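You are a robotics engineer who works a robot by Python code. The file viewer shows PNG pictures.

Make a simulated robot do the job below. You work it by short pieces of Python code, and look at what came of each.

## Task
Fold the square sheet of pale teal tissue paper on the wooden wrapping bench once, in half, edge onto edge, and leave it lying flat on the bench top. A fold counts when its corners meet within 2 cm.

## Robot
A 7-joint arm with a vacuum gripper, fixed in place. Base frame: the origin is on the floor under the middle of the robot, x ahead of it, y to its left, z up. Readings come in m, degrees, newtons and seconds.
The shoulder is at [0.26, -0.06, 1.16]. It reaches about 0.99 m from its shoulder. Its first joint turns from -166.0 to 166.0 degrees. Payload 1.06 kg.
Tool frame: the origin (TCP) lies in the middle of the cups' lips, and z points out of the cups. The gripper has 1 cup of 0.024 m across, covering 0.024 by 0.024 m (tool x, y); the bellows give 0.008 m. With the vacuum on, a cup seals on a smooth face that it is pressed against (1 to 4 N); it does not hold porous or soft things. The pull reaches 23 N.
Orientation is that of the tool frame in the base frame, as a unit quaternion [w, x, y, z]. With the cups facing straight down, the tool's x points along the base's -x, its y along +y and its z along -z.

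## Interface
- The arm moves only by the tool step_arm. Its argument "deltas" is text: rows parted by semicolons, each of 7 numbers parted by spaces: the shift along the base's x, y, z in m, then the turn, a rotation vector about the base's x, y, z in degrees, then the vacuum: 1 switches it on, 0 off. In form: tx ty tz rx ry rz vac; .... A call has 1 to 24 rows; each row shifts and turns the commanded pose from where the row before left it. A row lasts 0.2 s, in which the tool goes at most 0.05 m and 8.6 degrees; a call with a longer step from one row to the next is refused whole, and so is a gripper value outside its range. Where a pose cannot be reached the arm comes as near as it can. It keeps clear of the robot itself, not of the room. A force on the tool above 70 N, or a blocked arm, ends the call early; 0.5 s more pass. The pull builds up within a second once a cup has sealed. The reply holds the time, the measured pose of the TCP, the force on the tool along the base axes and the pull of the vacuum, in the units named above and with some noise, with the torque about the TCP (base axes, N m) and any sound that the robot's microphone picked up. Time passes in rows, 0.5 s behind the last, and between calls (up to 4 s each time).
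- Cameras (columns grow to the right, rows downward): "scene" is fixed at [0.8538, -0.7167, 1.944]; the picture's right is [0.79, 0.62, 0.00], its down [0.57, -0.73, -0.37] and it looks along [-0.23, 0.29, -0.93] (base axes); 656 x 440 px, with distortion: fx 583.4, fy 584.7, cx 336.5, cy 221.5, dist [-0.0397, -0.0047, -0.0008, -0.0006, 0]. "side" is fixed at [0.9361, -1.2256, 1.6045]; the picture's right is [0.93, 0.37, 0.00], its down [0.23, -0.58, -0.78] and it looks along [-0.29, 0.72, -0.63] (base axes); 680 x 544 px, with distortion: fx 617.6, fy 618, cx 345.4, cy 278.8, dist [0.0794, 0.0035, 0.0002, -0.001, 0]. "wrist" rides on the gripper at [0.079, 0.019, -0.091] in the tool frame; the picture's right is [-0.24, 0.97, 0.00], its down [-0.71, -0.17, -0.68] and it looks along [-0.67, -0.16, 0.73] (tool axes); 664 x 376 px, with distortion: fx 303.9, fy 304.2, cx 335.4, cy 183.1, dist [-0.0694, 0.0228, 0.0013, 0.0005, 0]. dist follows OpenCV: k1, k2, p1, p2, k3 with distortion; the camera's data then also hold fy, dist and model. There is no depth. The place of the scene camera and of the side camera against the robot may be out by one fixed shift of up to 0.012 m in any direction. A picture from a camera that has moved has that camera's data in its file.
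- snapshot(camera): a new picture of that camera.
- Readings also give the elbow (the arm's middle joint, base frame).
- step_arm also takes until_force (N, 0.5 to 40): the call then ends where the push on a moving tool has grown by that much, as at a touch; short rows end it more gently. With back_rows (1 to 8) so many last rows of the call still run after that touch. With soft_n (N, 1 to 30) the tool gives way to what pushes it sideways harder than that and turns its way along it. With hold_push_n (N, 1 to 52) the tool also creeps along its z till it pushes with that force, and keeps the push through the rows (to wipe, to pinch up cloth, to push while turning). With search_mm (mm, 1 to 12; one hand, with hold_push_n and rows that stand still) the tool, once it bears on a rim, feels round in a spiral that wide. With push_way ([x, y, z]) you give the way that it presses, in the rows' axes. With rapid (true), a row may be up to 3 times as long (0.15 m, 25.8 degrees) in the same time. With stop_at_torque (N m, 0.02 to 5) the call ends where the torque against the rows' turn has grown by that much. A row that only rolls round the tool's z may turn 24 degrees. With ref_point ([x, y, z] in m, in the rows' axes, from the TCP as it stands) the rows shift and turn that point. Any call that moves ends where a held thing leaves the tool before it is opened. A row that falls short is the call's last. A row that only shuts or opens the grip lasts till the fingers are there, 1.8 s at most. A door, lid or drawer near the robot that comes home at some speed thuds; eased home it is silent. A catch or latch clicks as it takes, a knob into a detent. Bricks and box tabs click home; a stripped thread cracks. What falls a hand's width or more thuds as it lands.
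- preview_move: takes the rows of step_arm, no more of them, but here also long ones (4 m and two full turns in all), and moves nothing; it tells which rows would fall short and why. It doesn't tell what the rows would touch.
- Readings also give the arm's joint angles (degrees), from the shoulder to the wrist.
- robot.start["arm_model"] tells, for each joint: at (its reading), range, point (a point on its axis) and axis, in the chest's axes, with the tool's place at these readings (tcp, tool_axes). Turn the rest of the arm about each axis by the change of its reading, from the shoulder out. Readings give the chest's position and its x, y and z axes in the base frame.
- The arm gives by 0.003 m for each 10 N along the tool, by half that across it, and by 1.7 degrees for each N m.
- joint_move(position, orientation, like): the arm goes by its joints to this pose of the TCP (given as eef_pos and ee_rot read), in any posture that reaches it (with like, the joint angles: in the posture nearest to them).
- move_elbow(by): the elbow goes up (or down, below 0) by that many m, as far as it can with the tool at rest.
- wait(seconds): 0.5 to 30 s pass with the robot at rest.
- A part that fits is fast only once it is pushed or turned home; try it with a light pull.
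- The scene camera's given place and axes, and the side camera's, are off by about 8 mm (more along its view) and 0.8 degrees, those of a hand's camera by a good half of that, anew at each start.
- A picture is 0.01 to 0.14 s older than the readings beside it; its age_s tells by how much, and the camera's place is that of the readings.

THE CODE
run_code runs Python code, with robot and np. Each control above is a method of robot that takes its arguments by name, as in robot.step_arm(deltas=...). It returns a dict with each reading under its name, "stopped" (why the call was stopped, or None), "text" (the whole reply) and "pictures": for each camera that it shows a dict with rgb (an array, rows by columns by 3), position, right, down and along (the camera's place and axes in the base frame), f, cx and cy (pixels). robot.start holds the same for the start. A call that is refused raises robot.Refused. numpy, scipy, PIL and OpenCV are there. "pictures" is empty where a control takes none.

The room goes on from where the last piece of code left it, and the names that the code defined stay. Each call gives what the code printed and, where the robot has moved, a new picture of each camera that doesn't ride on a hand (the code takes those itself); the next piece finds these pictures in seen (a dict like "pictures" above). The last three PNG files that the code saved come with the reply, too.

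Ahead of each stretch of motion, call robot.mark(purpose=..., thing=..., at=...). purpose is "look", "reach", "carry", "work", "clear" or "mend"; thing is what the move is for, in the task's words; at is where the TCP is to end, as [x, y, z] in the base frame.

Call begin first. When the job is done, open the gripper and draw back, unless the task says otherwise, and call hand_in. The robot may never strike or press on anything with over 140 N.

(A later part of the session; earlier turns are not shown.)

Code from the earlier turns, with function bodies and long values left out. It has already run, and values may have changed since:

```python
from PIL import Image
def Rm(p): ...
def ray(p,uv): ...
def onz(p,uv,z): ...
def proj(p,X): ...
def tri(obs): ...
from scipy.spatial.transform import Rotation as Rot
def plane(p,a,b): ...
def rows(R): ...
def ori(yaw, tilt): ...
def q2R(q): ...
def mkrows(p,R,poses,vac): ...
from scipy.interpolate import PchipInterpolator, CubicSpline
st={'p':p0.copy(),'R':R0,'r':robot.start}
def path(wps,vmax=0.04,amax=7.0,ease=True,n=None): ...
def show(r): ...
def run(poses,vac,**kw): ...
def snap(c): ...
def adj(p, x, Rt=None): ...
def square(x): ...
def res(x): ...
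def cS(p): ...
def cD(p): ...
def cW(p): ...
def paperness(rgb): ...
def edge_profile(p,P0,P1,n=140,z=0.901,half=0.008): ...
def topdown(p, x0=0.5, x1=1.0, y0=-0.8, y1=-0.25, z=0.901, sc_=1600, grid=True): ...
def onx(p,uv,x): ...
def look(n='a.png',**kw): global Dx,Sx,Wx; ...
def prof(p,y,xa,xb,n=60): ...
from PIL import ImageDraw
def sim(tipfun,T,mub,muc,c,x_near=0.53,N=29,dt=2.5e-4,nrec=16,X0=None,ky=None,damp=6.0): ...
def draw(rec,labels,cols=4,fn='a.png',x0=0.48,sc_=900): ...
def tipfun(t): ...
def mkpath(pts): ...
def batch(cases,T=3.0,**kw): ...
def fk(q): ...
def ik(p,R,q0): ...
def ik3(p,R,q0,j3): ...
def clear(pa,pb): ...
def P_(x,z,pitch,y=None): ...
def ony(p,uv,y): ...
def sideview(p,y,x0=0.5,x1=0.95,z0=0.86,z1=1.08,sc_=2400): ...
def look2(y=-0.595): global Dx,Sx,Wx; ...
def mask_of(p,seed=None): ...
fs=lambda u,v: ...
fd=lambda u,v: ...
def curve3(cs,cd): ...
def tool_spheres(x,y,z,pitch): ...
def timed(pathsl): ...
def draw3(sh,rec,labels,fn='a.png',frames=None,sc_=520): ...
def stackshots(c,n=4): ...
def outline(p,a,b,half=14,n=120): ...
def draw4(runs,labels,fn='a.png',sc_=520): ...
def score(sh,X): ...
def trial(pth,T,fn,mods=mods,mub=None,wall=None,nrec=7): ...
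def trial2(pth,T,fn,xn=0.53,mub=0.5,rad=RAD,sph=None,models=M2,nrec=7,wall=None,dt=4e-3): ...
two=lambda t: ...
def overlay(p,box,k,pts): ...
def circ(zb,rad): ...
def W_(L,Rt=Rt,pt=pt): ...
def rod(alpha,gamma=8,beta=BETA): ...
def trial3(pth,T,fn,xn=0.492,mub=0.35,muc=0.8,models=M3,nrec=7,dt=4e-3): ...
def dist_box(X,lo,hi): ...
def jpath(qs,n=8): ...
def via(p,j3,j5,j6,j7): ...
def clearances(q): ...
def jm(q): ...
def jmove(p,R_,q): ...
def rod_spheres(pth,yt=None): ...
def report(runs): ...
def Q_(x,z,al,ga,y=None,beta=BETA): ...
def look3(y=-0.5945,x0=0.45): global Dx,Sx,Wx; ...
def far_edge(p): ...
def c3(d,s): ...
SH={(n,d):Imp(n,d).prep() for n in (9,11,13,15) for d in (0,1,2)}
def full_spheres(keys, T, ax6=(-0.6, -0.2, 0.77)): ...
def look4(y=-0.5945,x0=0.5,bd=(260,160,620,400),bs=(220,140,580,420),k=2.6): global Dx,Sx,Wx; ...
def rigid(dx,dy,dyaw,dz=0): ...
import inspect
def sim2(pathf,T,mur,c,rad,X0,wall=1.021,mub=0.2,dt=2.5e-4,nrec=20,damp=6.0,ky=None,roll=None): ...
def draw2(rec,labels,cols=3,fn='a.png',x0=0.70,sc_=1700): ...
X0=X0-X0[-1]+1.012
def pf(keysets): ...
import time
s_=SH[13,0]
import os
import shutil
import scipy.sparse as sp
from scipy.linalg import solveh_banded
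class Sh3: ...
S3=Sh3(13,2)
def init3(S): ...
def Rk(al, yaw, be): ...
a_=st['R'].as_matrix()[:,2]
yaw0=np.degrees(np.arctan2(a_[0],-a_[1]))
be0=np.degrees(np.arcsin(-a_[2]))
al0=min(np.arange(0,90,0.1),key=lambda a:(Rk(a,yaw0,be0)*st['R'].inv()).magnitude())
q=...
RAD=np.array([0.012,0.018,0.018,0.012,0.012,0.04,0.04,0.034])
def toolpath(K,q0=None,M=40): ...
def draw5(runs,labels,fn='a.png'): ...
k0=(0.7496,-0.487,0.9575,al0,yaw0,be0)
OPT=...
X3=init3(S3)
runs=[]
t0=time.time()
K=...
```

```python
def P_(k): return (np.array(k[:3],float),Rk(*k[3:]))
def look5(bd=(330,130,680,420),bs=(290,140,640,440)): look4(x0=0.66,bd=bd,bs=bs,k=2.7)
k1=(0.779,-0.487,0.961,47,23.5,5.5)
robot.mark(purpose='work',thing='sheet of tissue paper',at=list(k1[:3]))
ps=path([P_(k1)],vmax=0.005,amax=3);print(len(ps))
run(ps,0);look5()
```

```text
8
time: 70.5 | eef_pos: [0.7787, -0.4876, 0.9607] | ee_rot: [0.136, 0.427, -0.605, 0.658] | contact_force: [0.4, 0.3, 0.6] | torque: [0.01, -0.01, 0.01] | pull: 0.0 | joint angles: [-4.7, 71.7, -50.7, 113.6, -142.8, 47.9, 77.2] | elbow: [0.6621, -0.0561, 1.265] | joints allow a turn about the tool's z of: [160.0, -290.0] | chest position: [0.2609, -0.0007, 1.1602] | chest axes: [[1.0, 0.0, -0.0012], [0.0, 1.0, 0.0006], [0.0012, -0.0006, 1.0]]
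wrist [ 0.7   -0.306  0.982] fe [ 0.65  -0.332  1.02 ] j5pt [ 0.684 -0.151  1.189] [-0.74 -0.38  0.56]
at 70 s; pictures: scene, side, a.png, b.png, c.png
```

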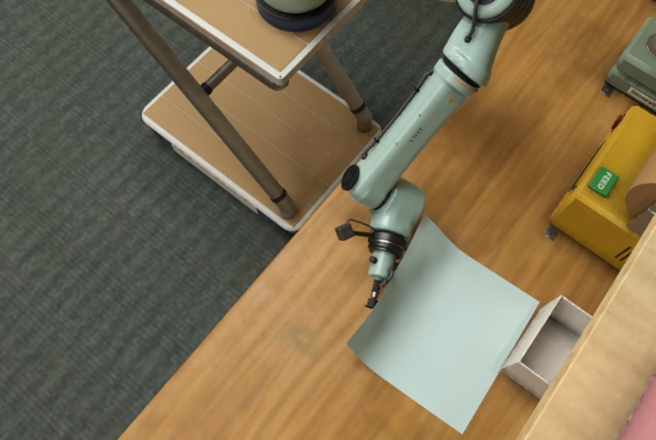

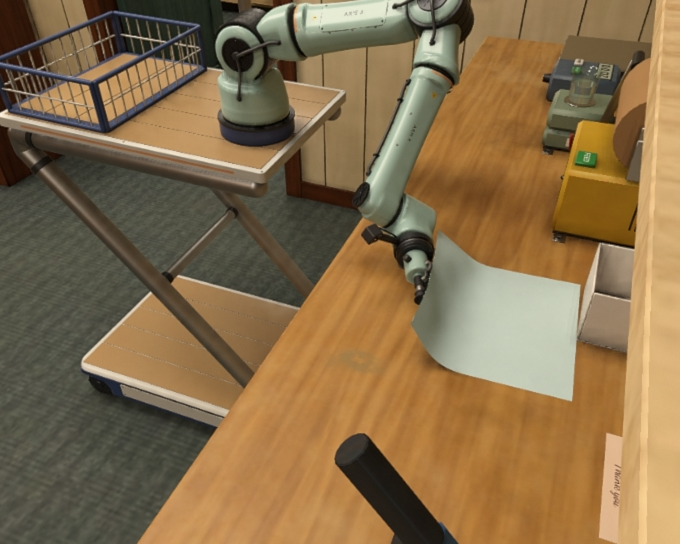

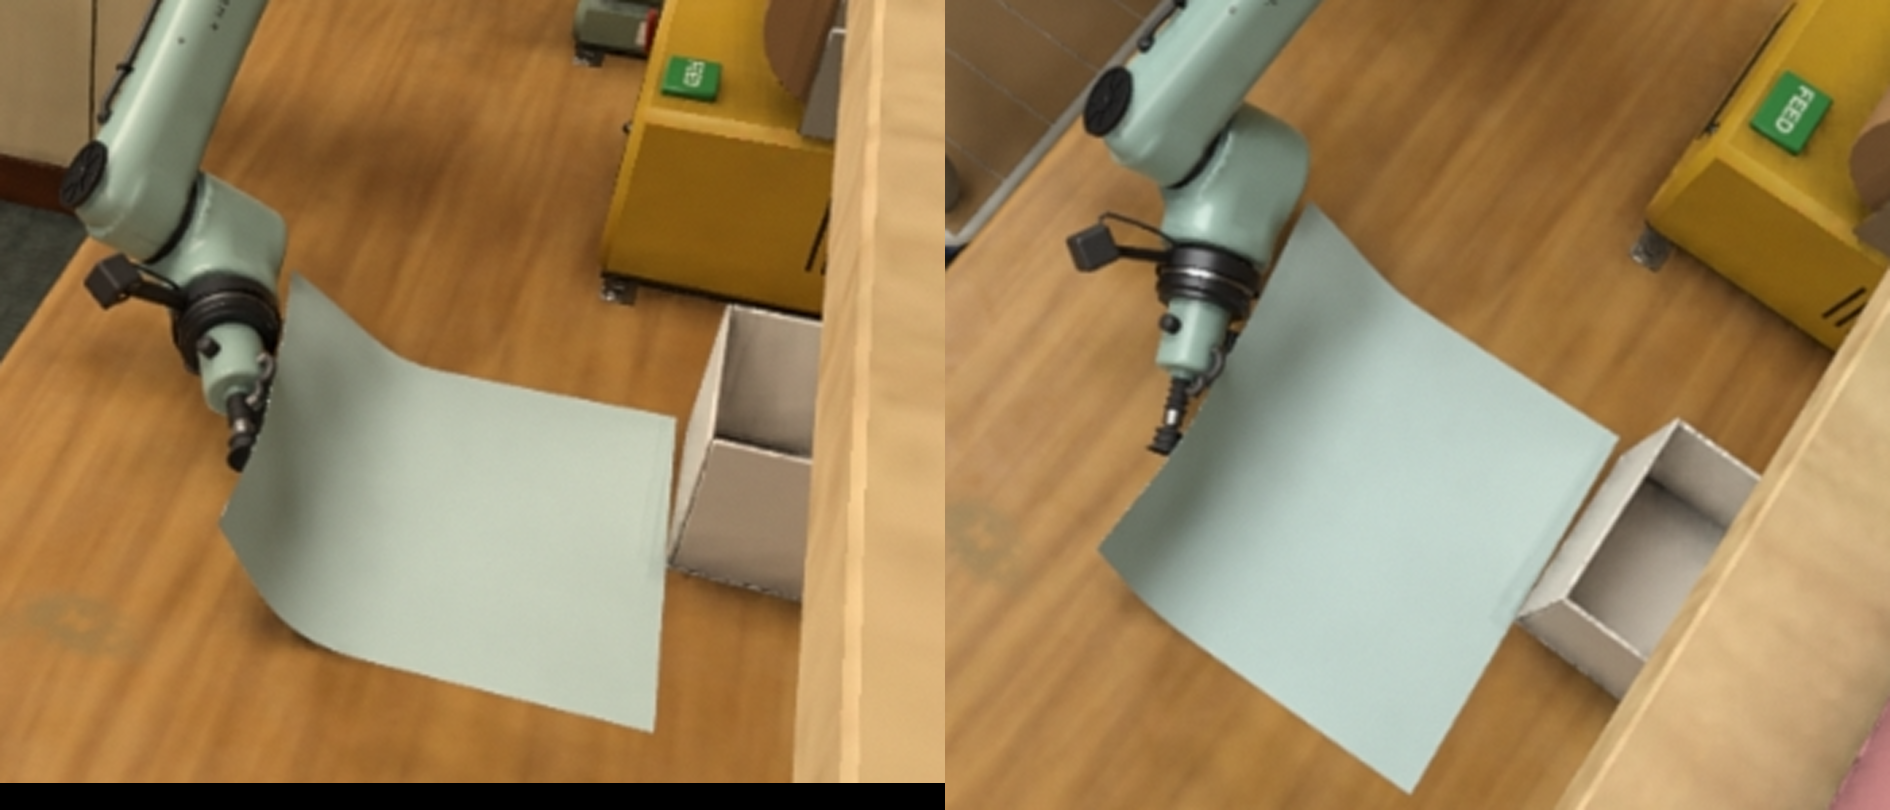

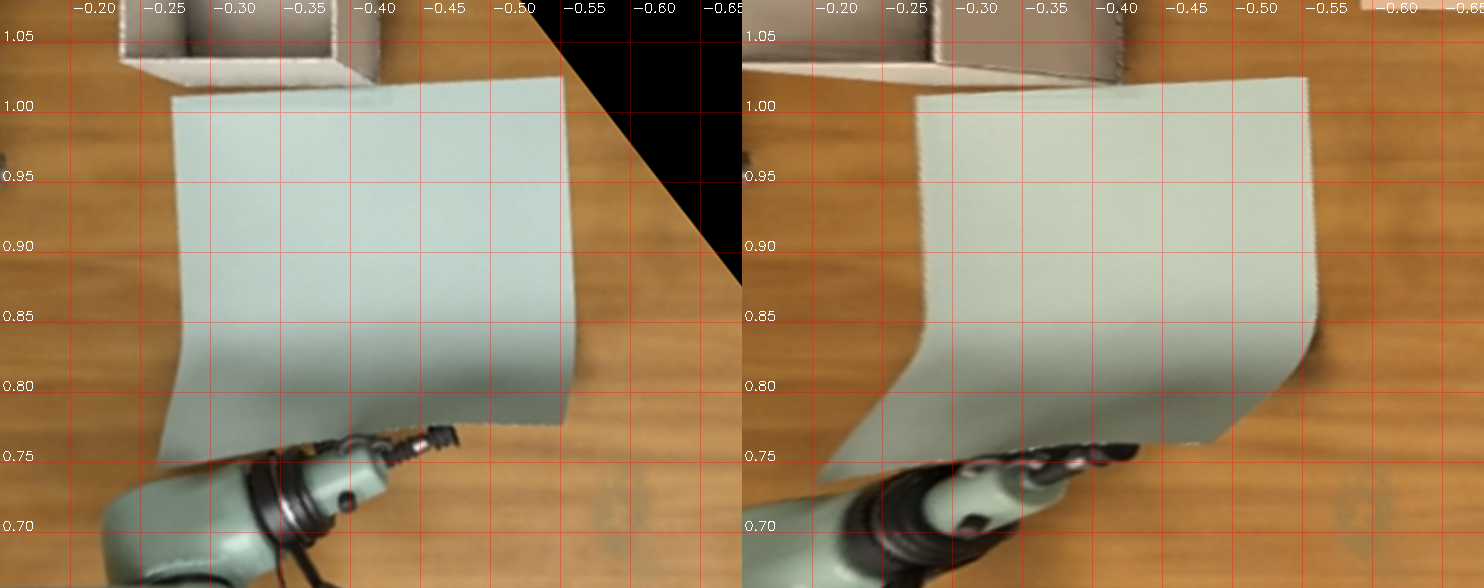

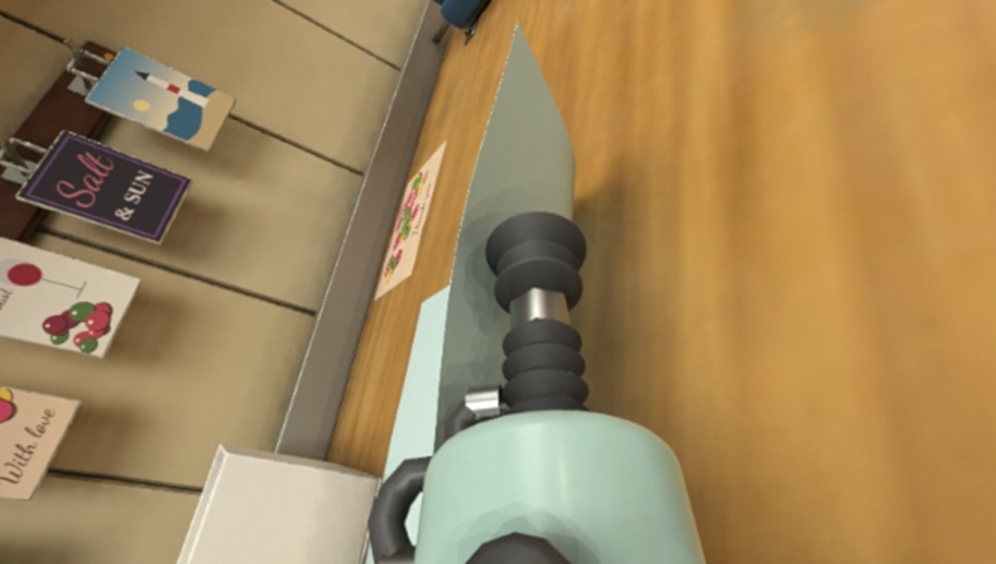

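```python
def tr2(d,s,bd=(330,130),bs=(290,140),k=2.7,off=945):
    return tri([(Dx,np.array(d)/k+bd-0.5),(Sx,(np.array(s)-[off,0])/k+bs-0.5)])
print('A',tr2((294,271),(1310,202)),'D',tr2((219,524),(1098,549)))
k2=(0.825,-0.487,0.968,50,23.5,5.5)
robot.mark(purpose='work',thing='sheet of tissue paper',at=list(k2[:3]))
ps=path([P_(k2)],vmax=0.007,amax=3);print(len(ps))
run(ps,0);look5()
```

```text
Traceback (most recent call last):
  File "code67", line 3, in <module>
    print('A',tr2((294,271),(1310,202)),'D',tr2((219,524),(1098,549)))
              ~~~^^^^^^^^^^^^^^^^^^^^^^
  File "code67", line 2, in tr2
    return tri([(Dx,np.array(d)/k+bd-0.5),(Sx,(np.array(s)-[off,0])/k+bs-0.5)])
  File "code2", line 20, in tri
    d=ray(p,uv)[0];M=np.eye(3)-np.outer(d,d);A+=M;b+=M@p['position']
      ~~~^^^^^^
  File "code2", line 7, in ray
    n=cv2.undistortPointsIter(np.array(uv,float).reshape(-1,1,2),K(p),np.array(p['dist'],float),None,None,(3,50,1e-9)).reshape(-1,2)
                                                                 ~^^^
TypeError: 'list' object is not callable
at 70 s; pictures: none, as the robot has not moved
```

```python
def K(p): return np.array([[p['f'],0,p['cx']],[0,p['fy'],p['cy']],[0,0,1.]])
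print('A',tr2((294,271),(1310,202)),'D',tr2((219,524),(1098,549)))
k2=(0.825,-0.487,0.968,50,23.5,5.5)
robot.mark(purpose='work',thing='sheet of tissue paper',at=list(k2[:3]))
ps=path([P_(k2)],vmax=0.007,amax=3);print(len(ps))
run(ps,0);look5()
```

```text
A (array([ 0.75245734, -0.28844059,  0.96117219]), [array([-0.1, -0. ]), array([0.1, 0.1])]) D (array([ 0.78270671, -0.56305065,  0.97579761]), [array([0.2, 0. ]), array([-0.2, -0.1])])
9
time: 72.5 | eef_pos: [0.8253, -0.487, 0.9676] | ee_rot: [0.154, 0.443, -0.593, 0.654] | contact_force: [-0.7, 0.2, -0.3] | torque: [0.0, 0.03, 0.03] | pull: 0.1 | joint angles: [-6.3, 73.6, -52.2, 106.8, -137.9, 41.6, 70.0] | elbow: [0.6631, -0.0473, 1.2532] | joints allow a turn about the tool's z of: [170.0, -290.0] | chest position: [0.261, -0.0006, 1.1601] | chest axes: [[1.0, 0.0, -0.0013], [0.0, 1.0, 0.0005], [0.0013, -0.0005, 1.0]]
wrist [ 0.747 -0.305  0.988] fe [ 0.694 -0.331  1.022] j5pt [ 0.701 -0.141  1.182] [-0.78 -0.39  0.5 ]
at 73 s; pictures: scene, side, a.png, b.png, c.png
```

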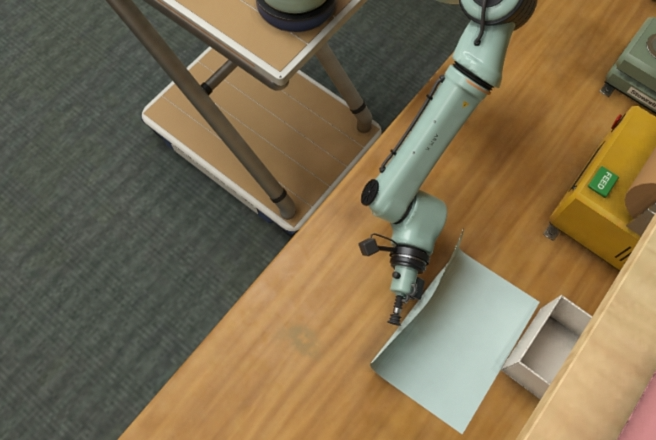

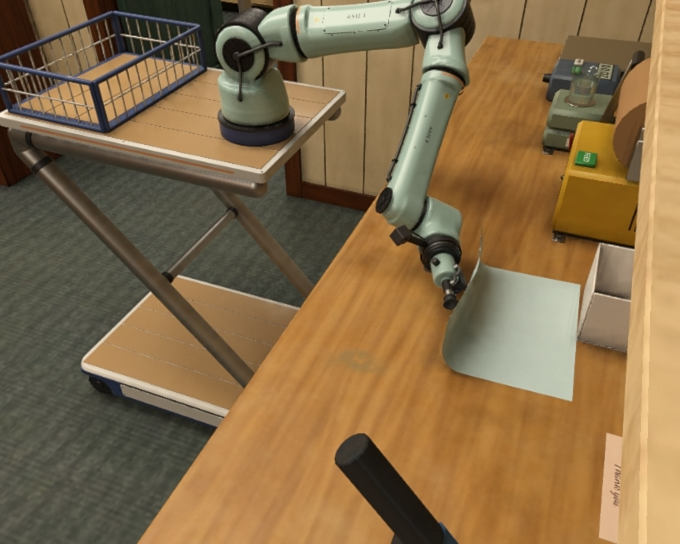

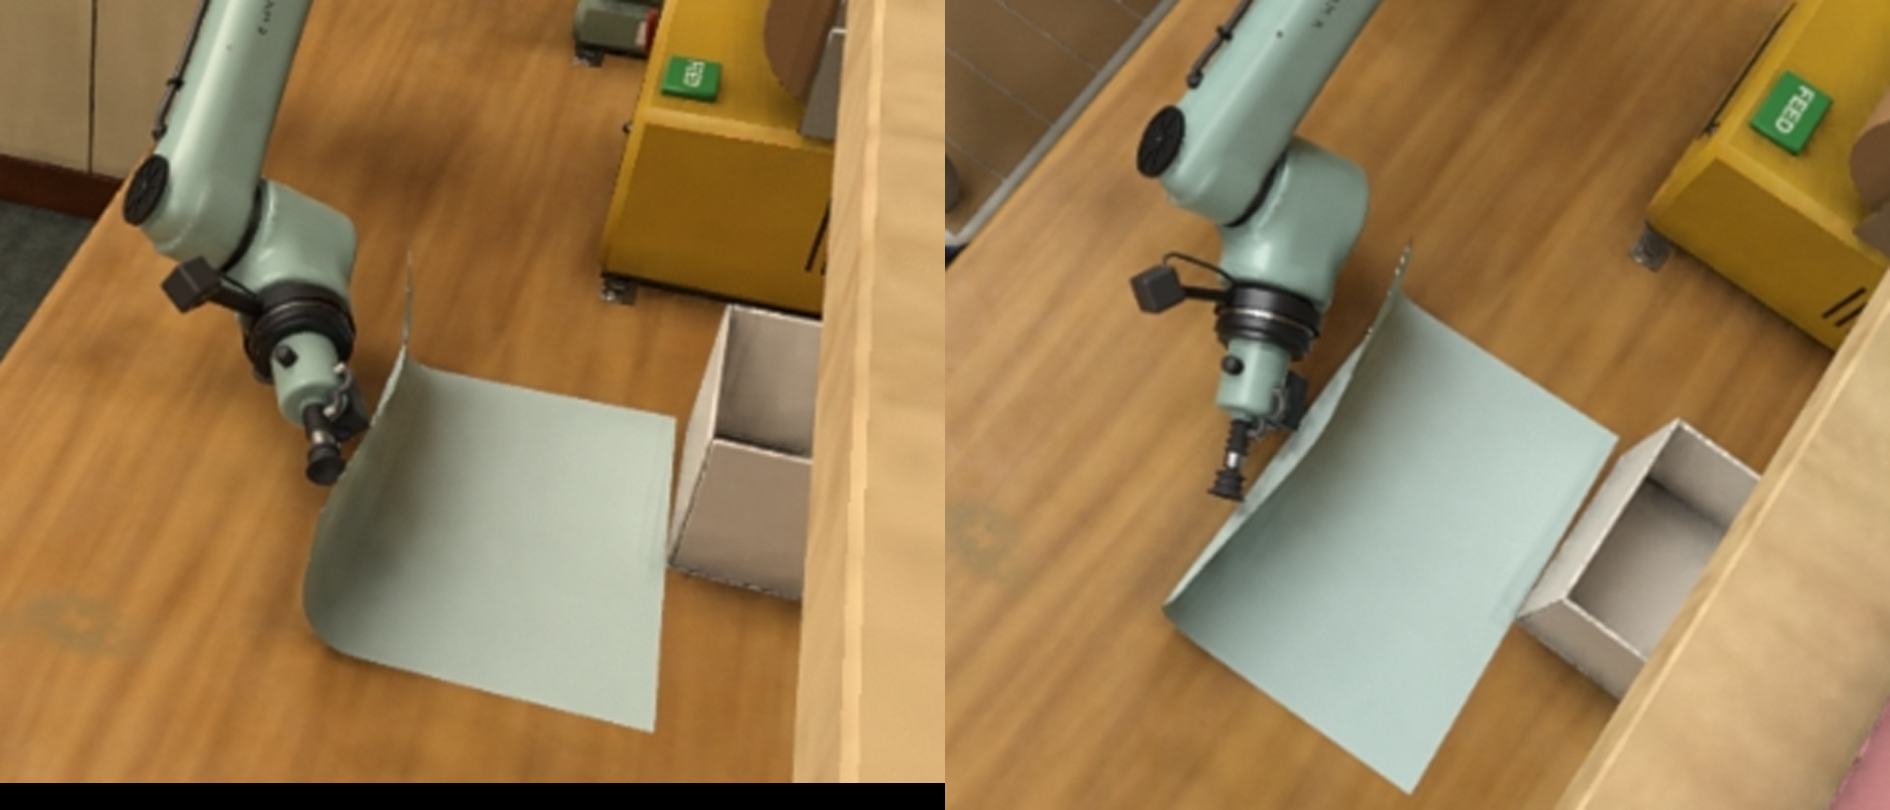

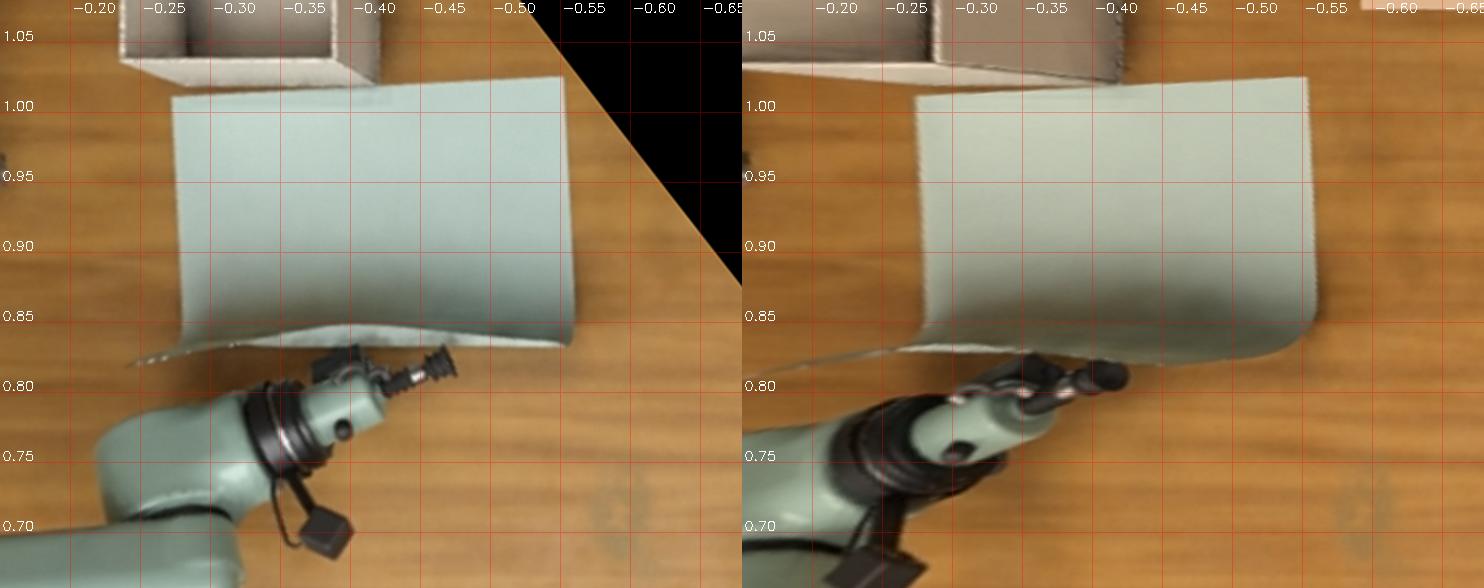

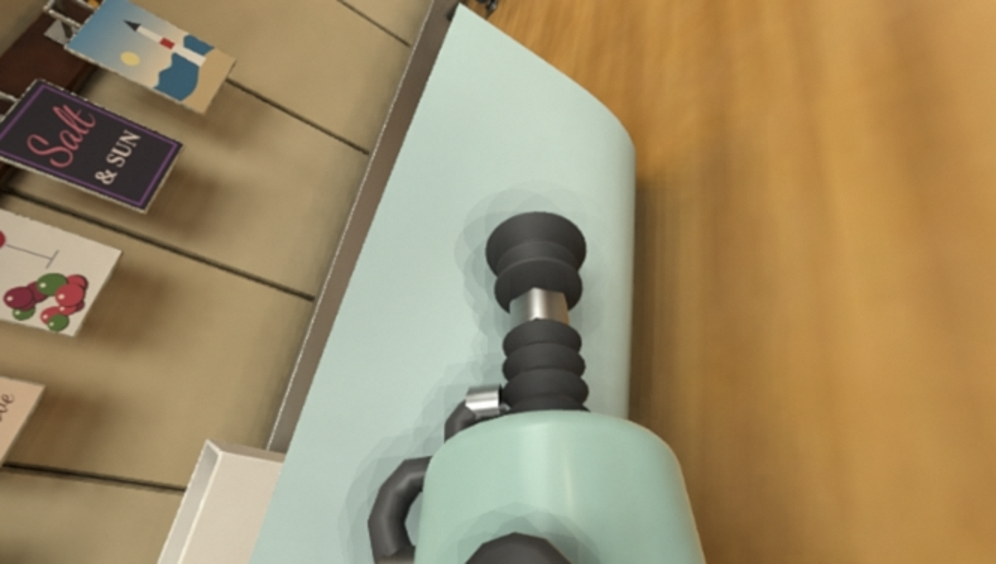

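```python
print('A',tr2((410,249),(1412,238)),'D',tri([(Wx,(459/1.5,3/1.5)),(Sx,(np.array((1162,606))-[945,0])/2.7+(290,140)-0.5)]))
print('B',tr2((675,417),(1619,437)),'C',tr2((654,732),(1410,794)))
MUS=[1.0]+[0.2]*7
rec0=S3.go(X3,toolpath([k0,k1,k2]),3,0.063,0.2,MUS,RAD);Xs=rec0[-1][0];G=Xs.reshape(13,13,3);print(G[0,-1],G[0,0],G[0,6],rec0[-1][2])
OPT={'low':[k2,(0.86,-0.487,0.955,45,20,6),(0.89,-0.487,0.955,65,20,10),(0.92,-0.487,0.945,85,22,16),(0.94,-0.487,0.925,90,25,24),(0.945,-0.487,0.912,90,25,28)],
 'lower':[k2,(0.85,-0.487,0.945,30,18,10),(0.88,-0.487,0.94,45,18,14),(0.905,-0.487,0.935,65,20,18),(0.925,-0.487,0.922,80,25,24),(0.93,-0.487,0.912,90,25,28)],
 'roll':[k2,(0.86,-0.487,0.96,35,30,10),(0.90,-0.487,0.96,30,32,14),(0.93,-0.487,0.95,30,35,18),(0.955,-0.487,0.93,30,35,22),(0.965,-0.487,0.912,30,35,28)]}
runs=[]
for n,K_ in OPT.items():
    rec=S3.go(Xs,toolpath(K_),6,0.063,0.2,MUS,RAD);runs.append((S3,rec))
draw5(runs,list(OPT))
```

```text
A (array([ 0.82376196, -0.28095848,  0.99210314]), [array([-1. , -0.1]), array([0.9, 0.5])]) D (array([ 0.83727072, -0.56835934,  1.00082672]), [array([ 3.5, -5.2]), array([1.8, 0.1])])
B (array([ 1.01103509, -0.27160908,  0.89971188]), [array([-0.1, -0. ]), array([0.1, 0. ])]) C (array([ 1.02557684, -0.55131392,  0.89960684]), [array([-0.1, -0. ]), array([0.1, 0. ])])
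[ 0.79457121 -0.28724469  1.00389702] [ 0.78337762 -0.56362715  0.98458937] [ 0.8055057  -0.42661039  1.0017873 ] [None, array([0.02154556, 0.13641732]), None, array([0.0537256 , 0.14567301]), None, array([0.01360461, 0.26866091]), None, None]
at 73 s; pictures: a.png
```

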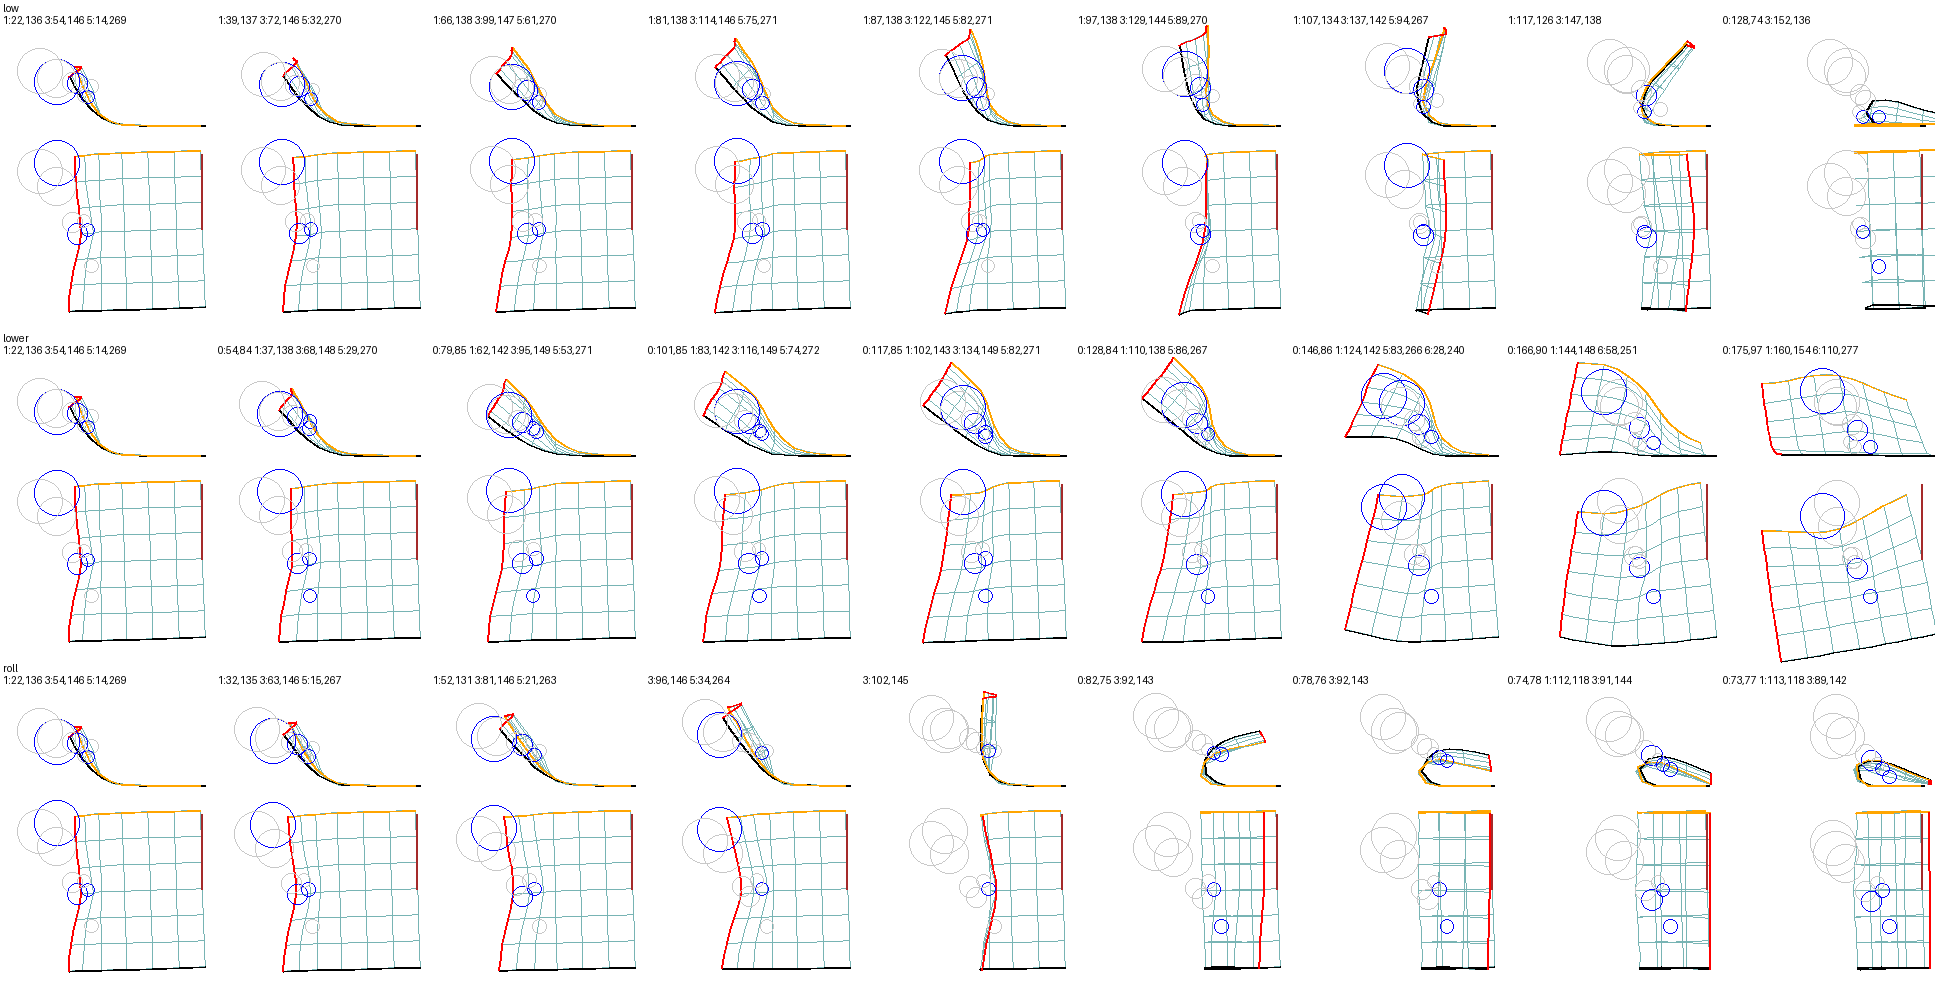

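```python
a=sideview(Dx,-0.562,x0=0.76,x1=1.05,z0=0.88,z1=1.03,sc_=3000);b=sideview(Dx,-0.281,x0=0.76,x1=1.05,z0=0.88,z1=1.03,sc_=3000)
c_=sideview(Wx,-0.562,x0=0.76,x1=1.05,z0=0.88,z1=1.03,sc_=3000);d_=sideview(Sx,-0.281,x0=0.76,x1=1.05,z0=0.88,z1=1.03,sc_=3000)
Image.fromarray(np.vstack([np.hstack([a,b]),np.hstack([c_,d_])])).save('a.png')
s0=(0.7496+0.001,0.0575,50)
X0b=X0+0.003
rec=sim2(pf([[s0,(0.78,0.061,47),(0.826,0.068,50)]]*6),3,[0.6,1.2,0.6,1.2,0.6,1.2],[0.063,0.063,0.045,0.045,0.03,0.03],[0.012]*6,X0-0.001+0.006j*(np.arange(29)<10)*(1-np.arange(29)/10),wall=1.021,nrec=4)
draw2(rec,['.6 .063','1.2 .063','.6 .045','1.2 .045','.6 .03','1.2 .03'],fn='b.png')
```

```text
at 73 s; pictures: a.png, b.png
```

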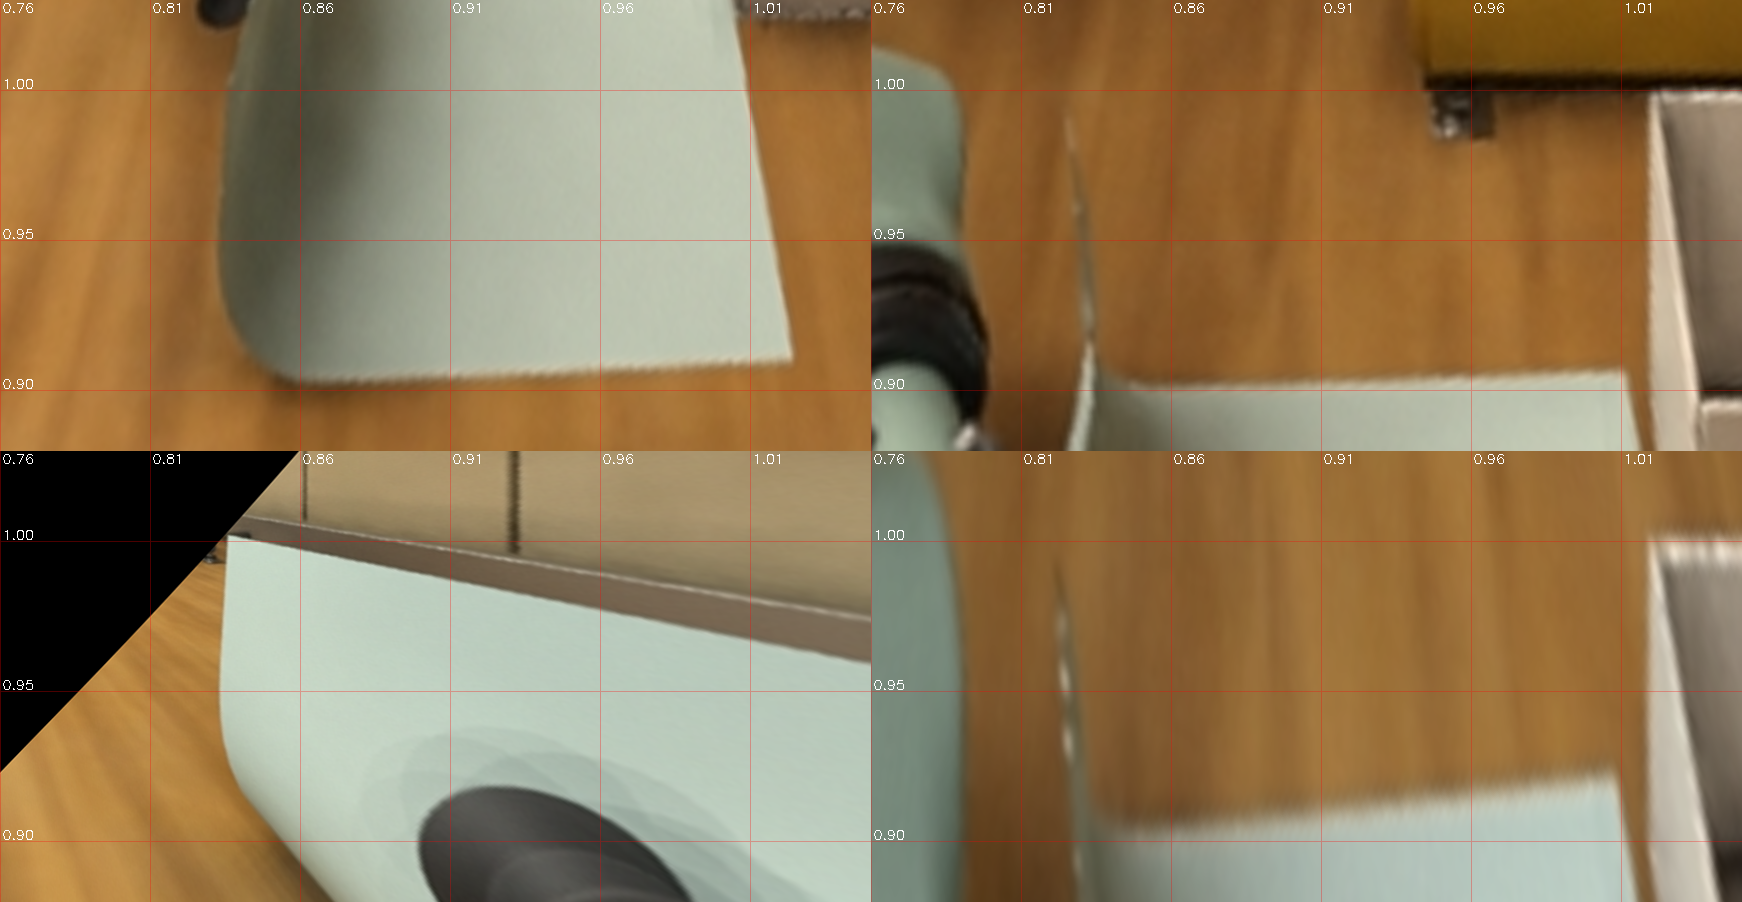

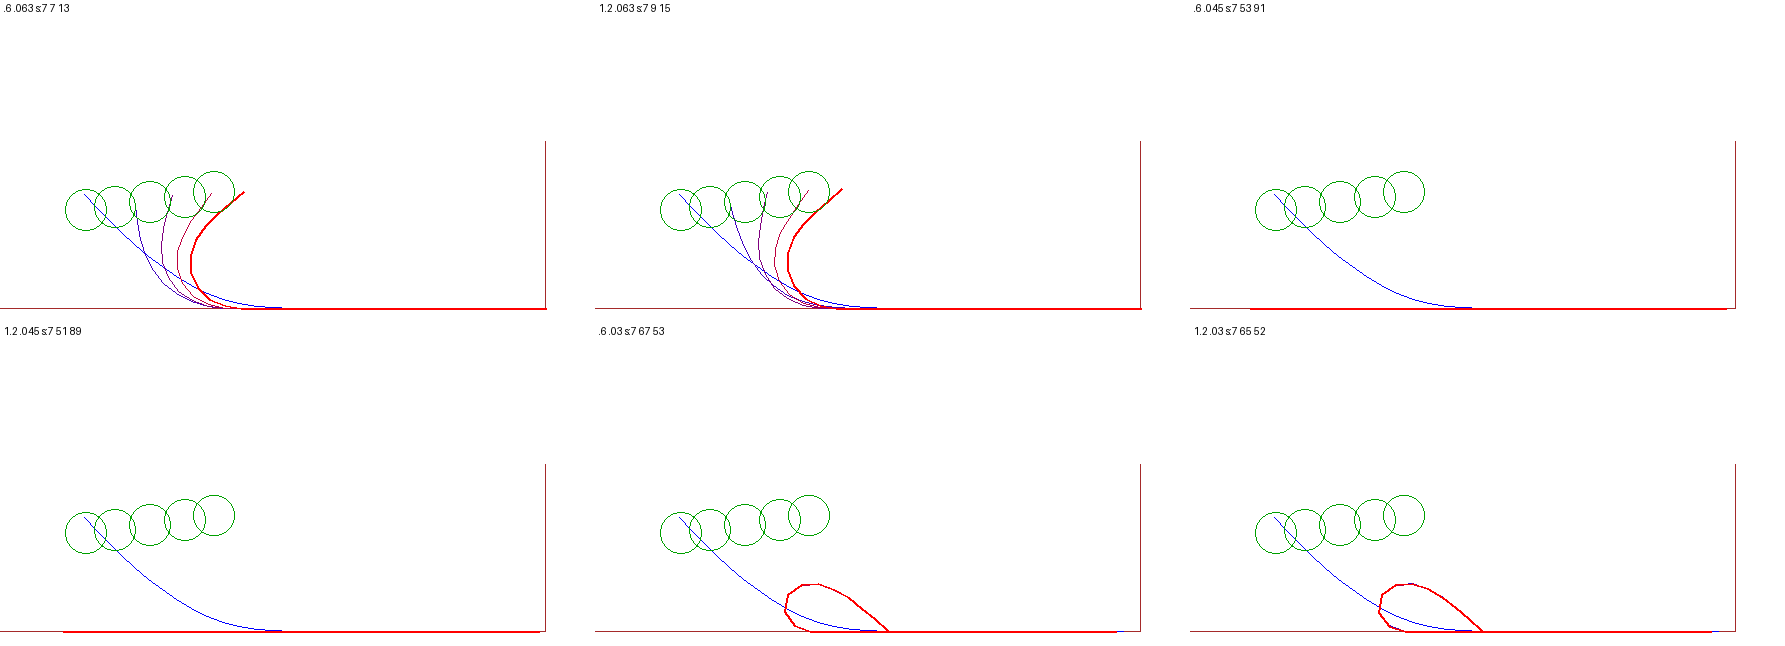

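```python
k3=(0.855,-0.486,0.990,56,23.5,5.5)
robot.mark(purpose='work',thing='sheet of tissue paper',at=list(k3[:3]))
ps=path([P_(k3)],vmax=0.007,amax=3);print(len(ps))
run(ps,0);look5()
def prof():
    a=sideview(Dx,-0.56,x0=0.78,x1=1.05,z0=0.88,z1=1.05,sc_=3000);b=sideview(Dx,-0.279,x0=0.78,x1=1.05,z0=0.88,z1=1.05,sc_=3000)
    Image.fromarray(np.hstack([a,b])).save('b.png')
prof()
```

```text
8
time: 75.1 | eef_pos: [0.8554, -0.4864, 0.9908] | ee_rot: [0.188, 0.472, -0.57, 0.646] | contact_force: [-0.4, -0.5, -0.8] | torque: [0.03, 0.0, -0.03] | pull: 0.1 | joint angles: [-7.9, 73.5, -54.9, 103.2, -135.4, 36.4, 61.3] | elbow: [0.6644, -0.0377, 1.2577] | joints allow a turn about the tool's z of: [180.0, -280.0] | chest position: [0.261, -0.0006, 1.1601] | chest axes: [[1.0, 0.0, -0.0013], [0.0, 1.0, 0.0005], [0.0013, -0.0005, 1.0]]
wrist [ 0.776 -0.304  1.011] fe [ 0.722 -0.331  1.042] j5pt [ 0.709 -0.132  1.191] [-0.8  -0.39  0.45]
at 75 s; pictures: scene, side, a.png, c.png, b.png
```

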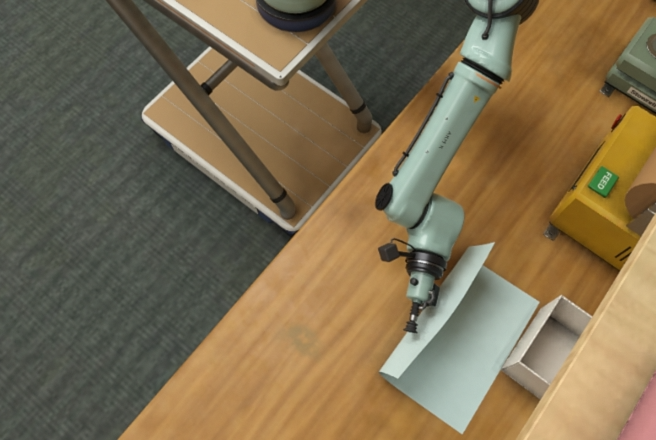

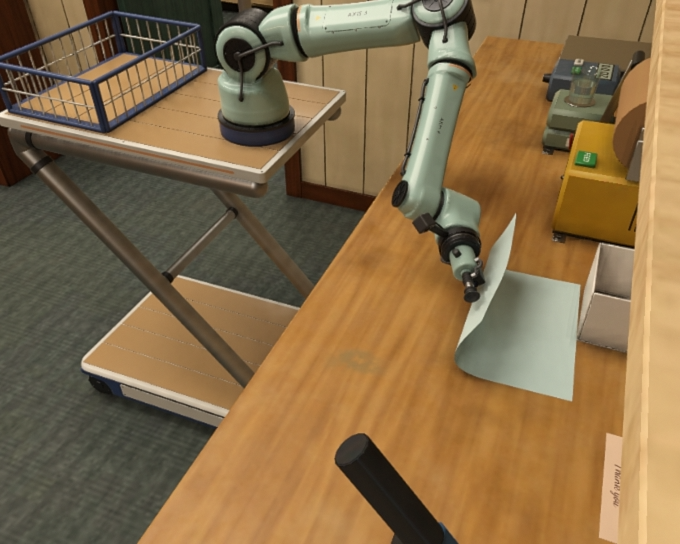

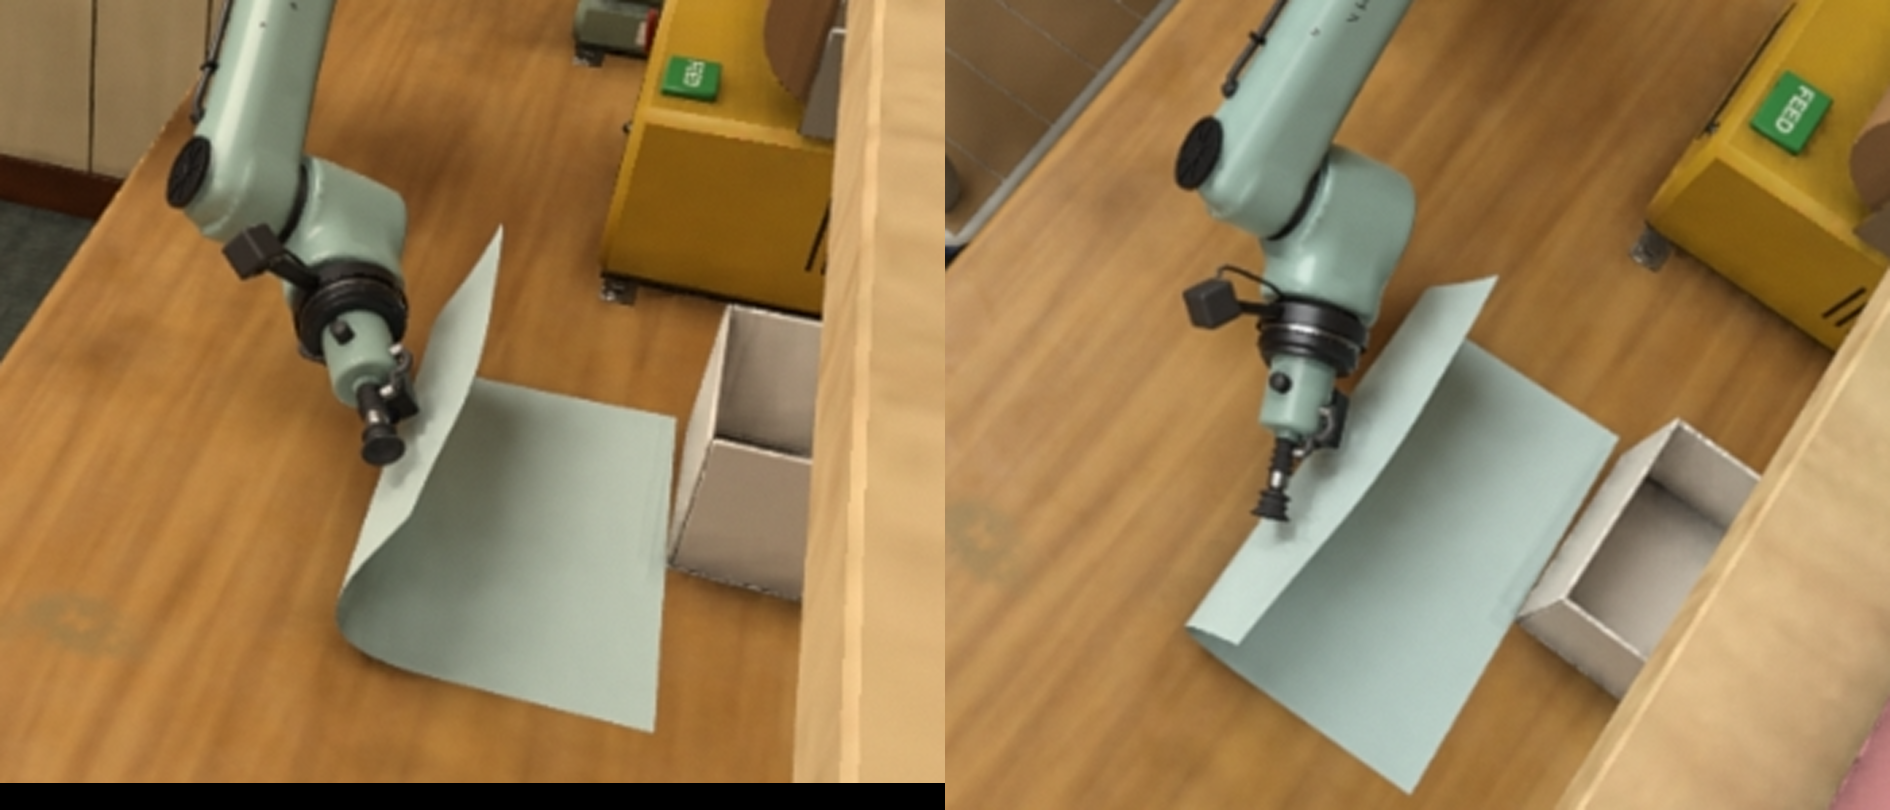

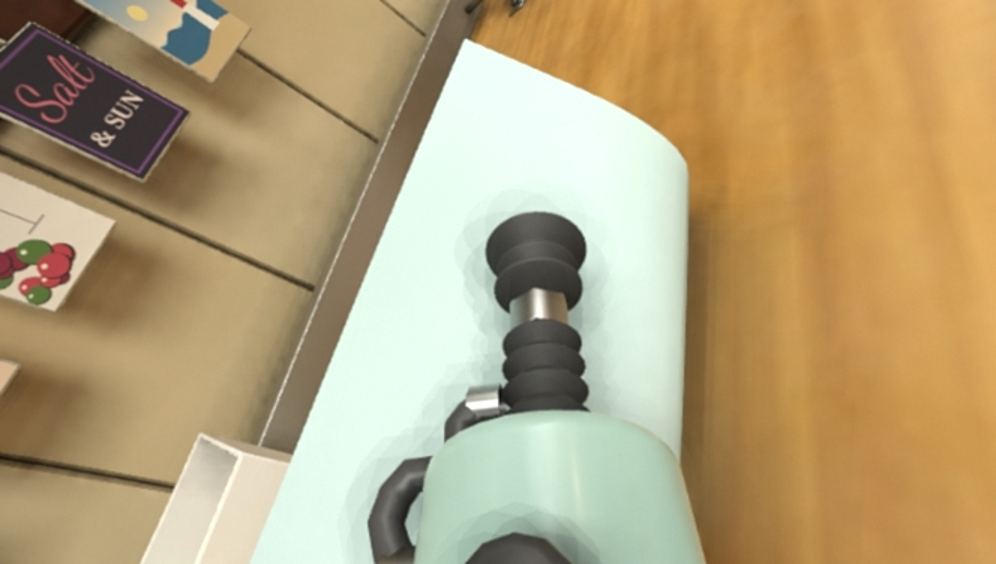

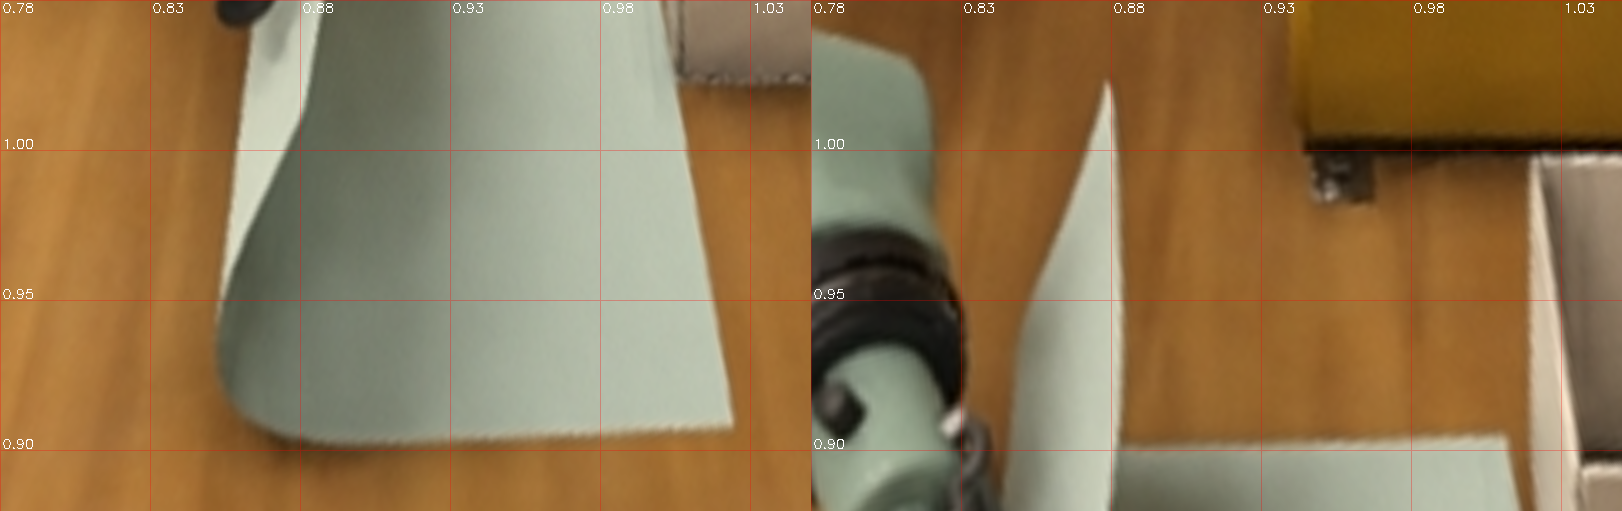

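```python
FC=np.array([-0.042,-0.013,-0.055]);RC=np.array([-0.042,0.013,-0.055])
def key(pt,loc,al,yaw,be): return tuple(np.array(pt)-Rk(al,yaw,be).apply(loc))+(al,yaw,be)
print('FC now',np.array(k3[:3])+Rk(*k3[3:]).apply(FC))
print('A',tr2((502,223),(1498,275)),'D',tr2((411,514),(1240,645)))
LOC=np.array([[0,0,-0.004],[0,0,-0.067],[0,0,-0.09],[-0.038,-0.009,-0.059],[-0.038,0.009,-0.059],[-0.038,-0.009,-0.086],[-0.038,0.009,-0.086],[0,0,-0.16]])
RAD=np.array([0.012,0.018,0.018,0.005,0.005,0.005,0.005,0.034,0.04,0.04]);MUS=[1.0,0.6,0.6,0.8,0.8,0.8,0.8,0.3,0.3,0.3]
def toolpath(K_,q0=None,M=40):
    K_=np.array(K_,float);d=np.r_[0,np.cumsum(np.maximum(np.linalg.norm(np.diff(K_[:,:3],axis=0),axis=1),0.002*np.abs(np.diff(K_[:,3:],axis=0)).max(1))+1e-4)]
    fK=PchipInterpolator(d/d[-1],K_);q=np.array(st['r']['joint angles'] if q0 is None else q0);ax=[];tt=np.linspace(0,1,M)
    for k in fK(tt):
        q=ik3(k[:3],Rk(*k[3:]),q,-52);ax.append(fk(q)[3][5])
    fa=PchipInterpolator(tt,np.array(ax))
    def f(t):
        t=min(max((t-0.06)/0.9,0),1);k=fK(t);R=Rk(*k[3:]);p=k[:3];e=fa(t);wc=p+R.apply([0,0,-0.198])
        return np.vstack([p+R.apply(LOC),wc-0.015*e,wc+0.015*e]),R
    return f
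rec0=S3.go(X3,toolpath([k0,k1,k2,k3]),4,0.063,0.2,MUS,RAD);Xs=rec0[-1][0];G=Xs.reshape(13,13,3);print(G[0,-1],G[0,0],G[0,6],rec0[-1][2])
k4=key((0.905,-0.418,0.971),FC,52,20,9)
OPT={'deep':[k3,k4,key((0.915,-0.417,0.95),RC,45,17,13),key((0.932,-0.416,0.93),RC,25,15,17),key((0.936,-0.416,0.915),RC,10,14,19)],
     'plain':[k3,k4,key((0.94,-0.417,0.958),FC,75,20,13),key((0.958,-0.416,0.935),FC,85,20,17),key((0.962,-0.416,0.905),FC,90,20,25)]}
for k in OPT['deep']: print(np.round(k,3))
runs=[(S3,rec0)]
for n,K_ in OPT.items():
    rec=S3.go(Xs,toolpath(K_),5,0.063,0.2,MUS,RAD);runs.append((S3,rec))
draw5(runs,['sofar']+list(OPT))
```

```text
FC now [ 0.86353862 -0.41970978  0.96784828]
A (array([ 0.87920066, -0.28418747,  1.02702243]), [array([0., 0.]), array([-0., -0.])]) D (array([ 0.88291392, -0.56267433,  1.01752626]), [array([0.7, 0.1]), array([-0.5, -0.3])])
[ 0.86112322 -0.28806597  1.00391942] [ 0.83495937 -0.55776942  1.00526399] [ 0.87158594 -0.42631893  0.98775235] [array([0.00639017, 0.0807663 ]), None, None, array([0.02443507, 0.14655928]), None, None, None, None, None, None]
[ 0.855 -0.486  0.99  56.    23.5    5.5  ]
[ 0.891 -0.485  0.987 52.    20.     9.   ]
[ 0.914 -0.483  0.976 45.    17.    13.   ]
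[ 0.916 -0.484  0.942 25.    15.    17.   ]
[ 0.912 -0.482  0.916 10.    14.    19.   ]
at 75 s; pictures: a.png
```

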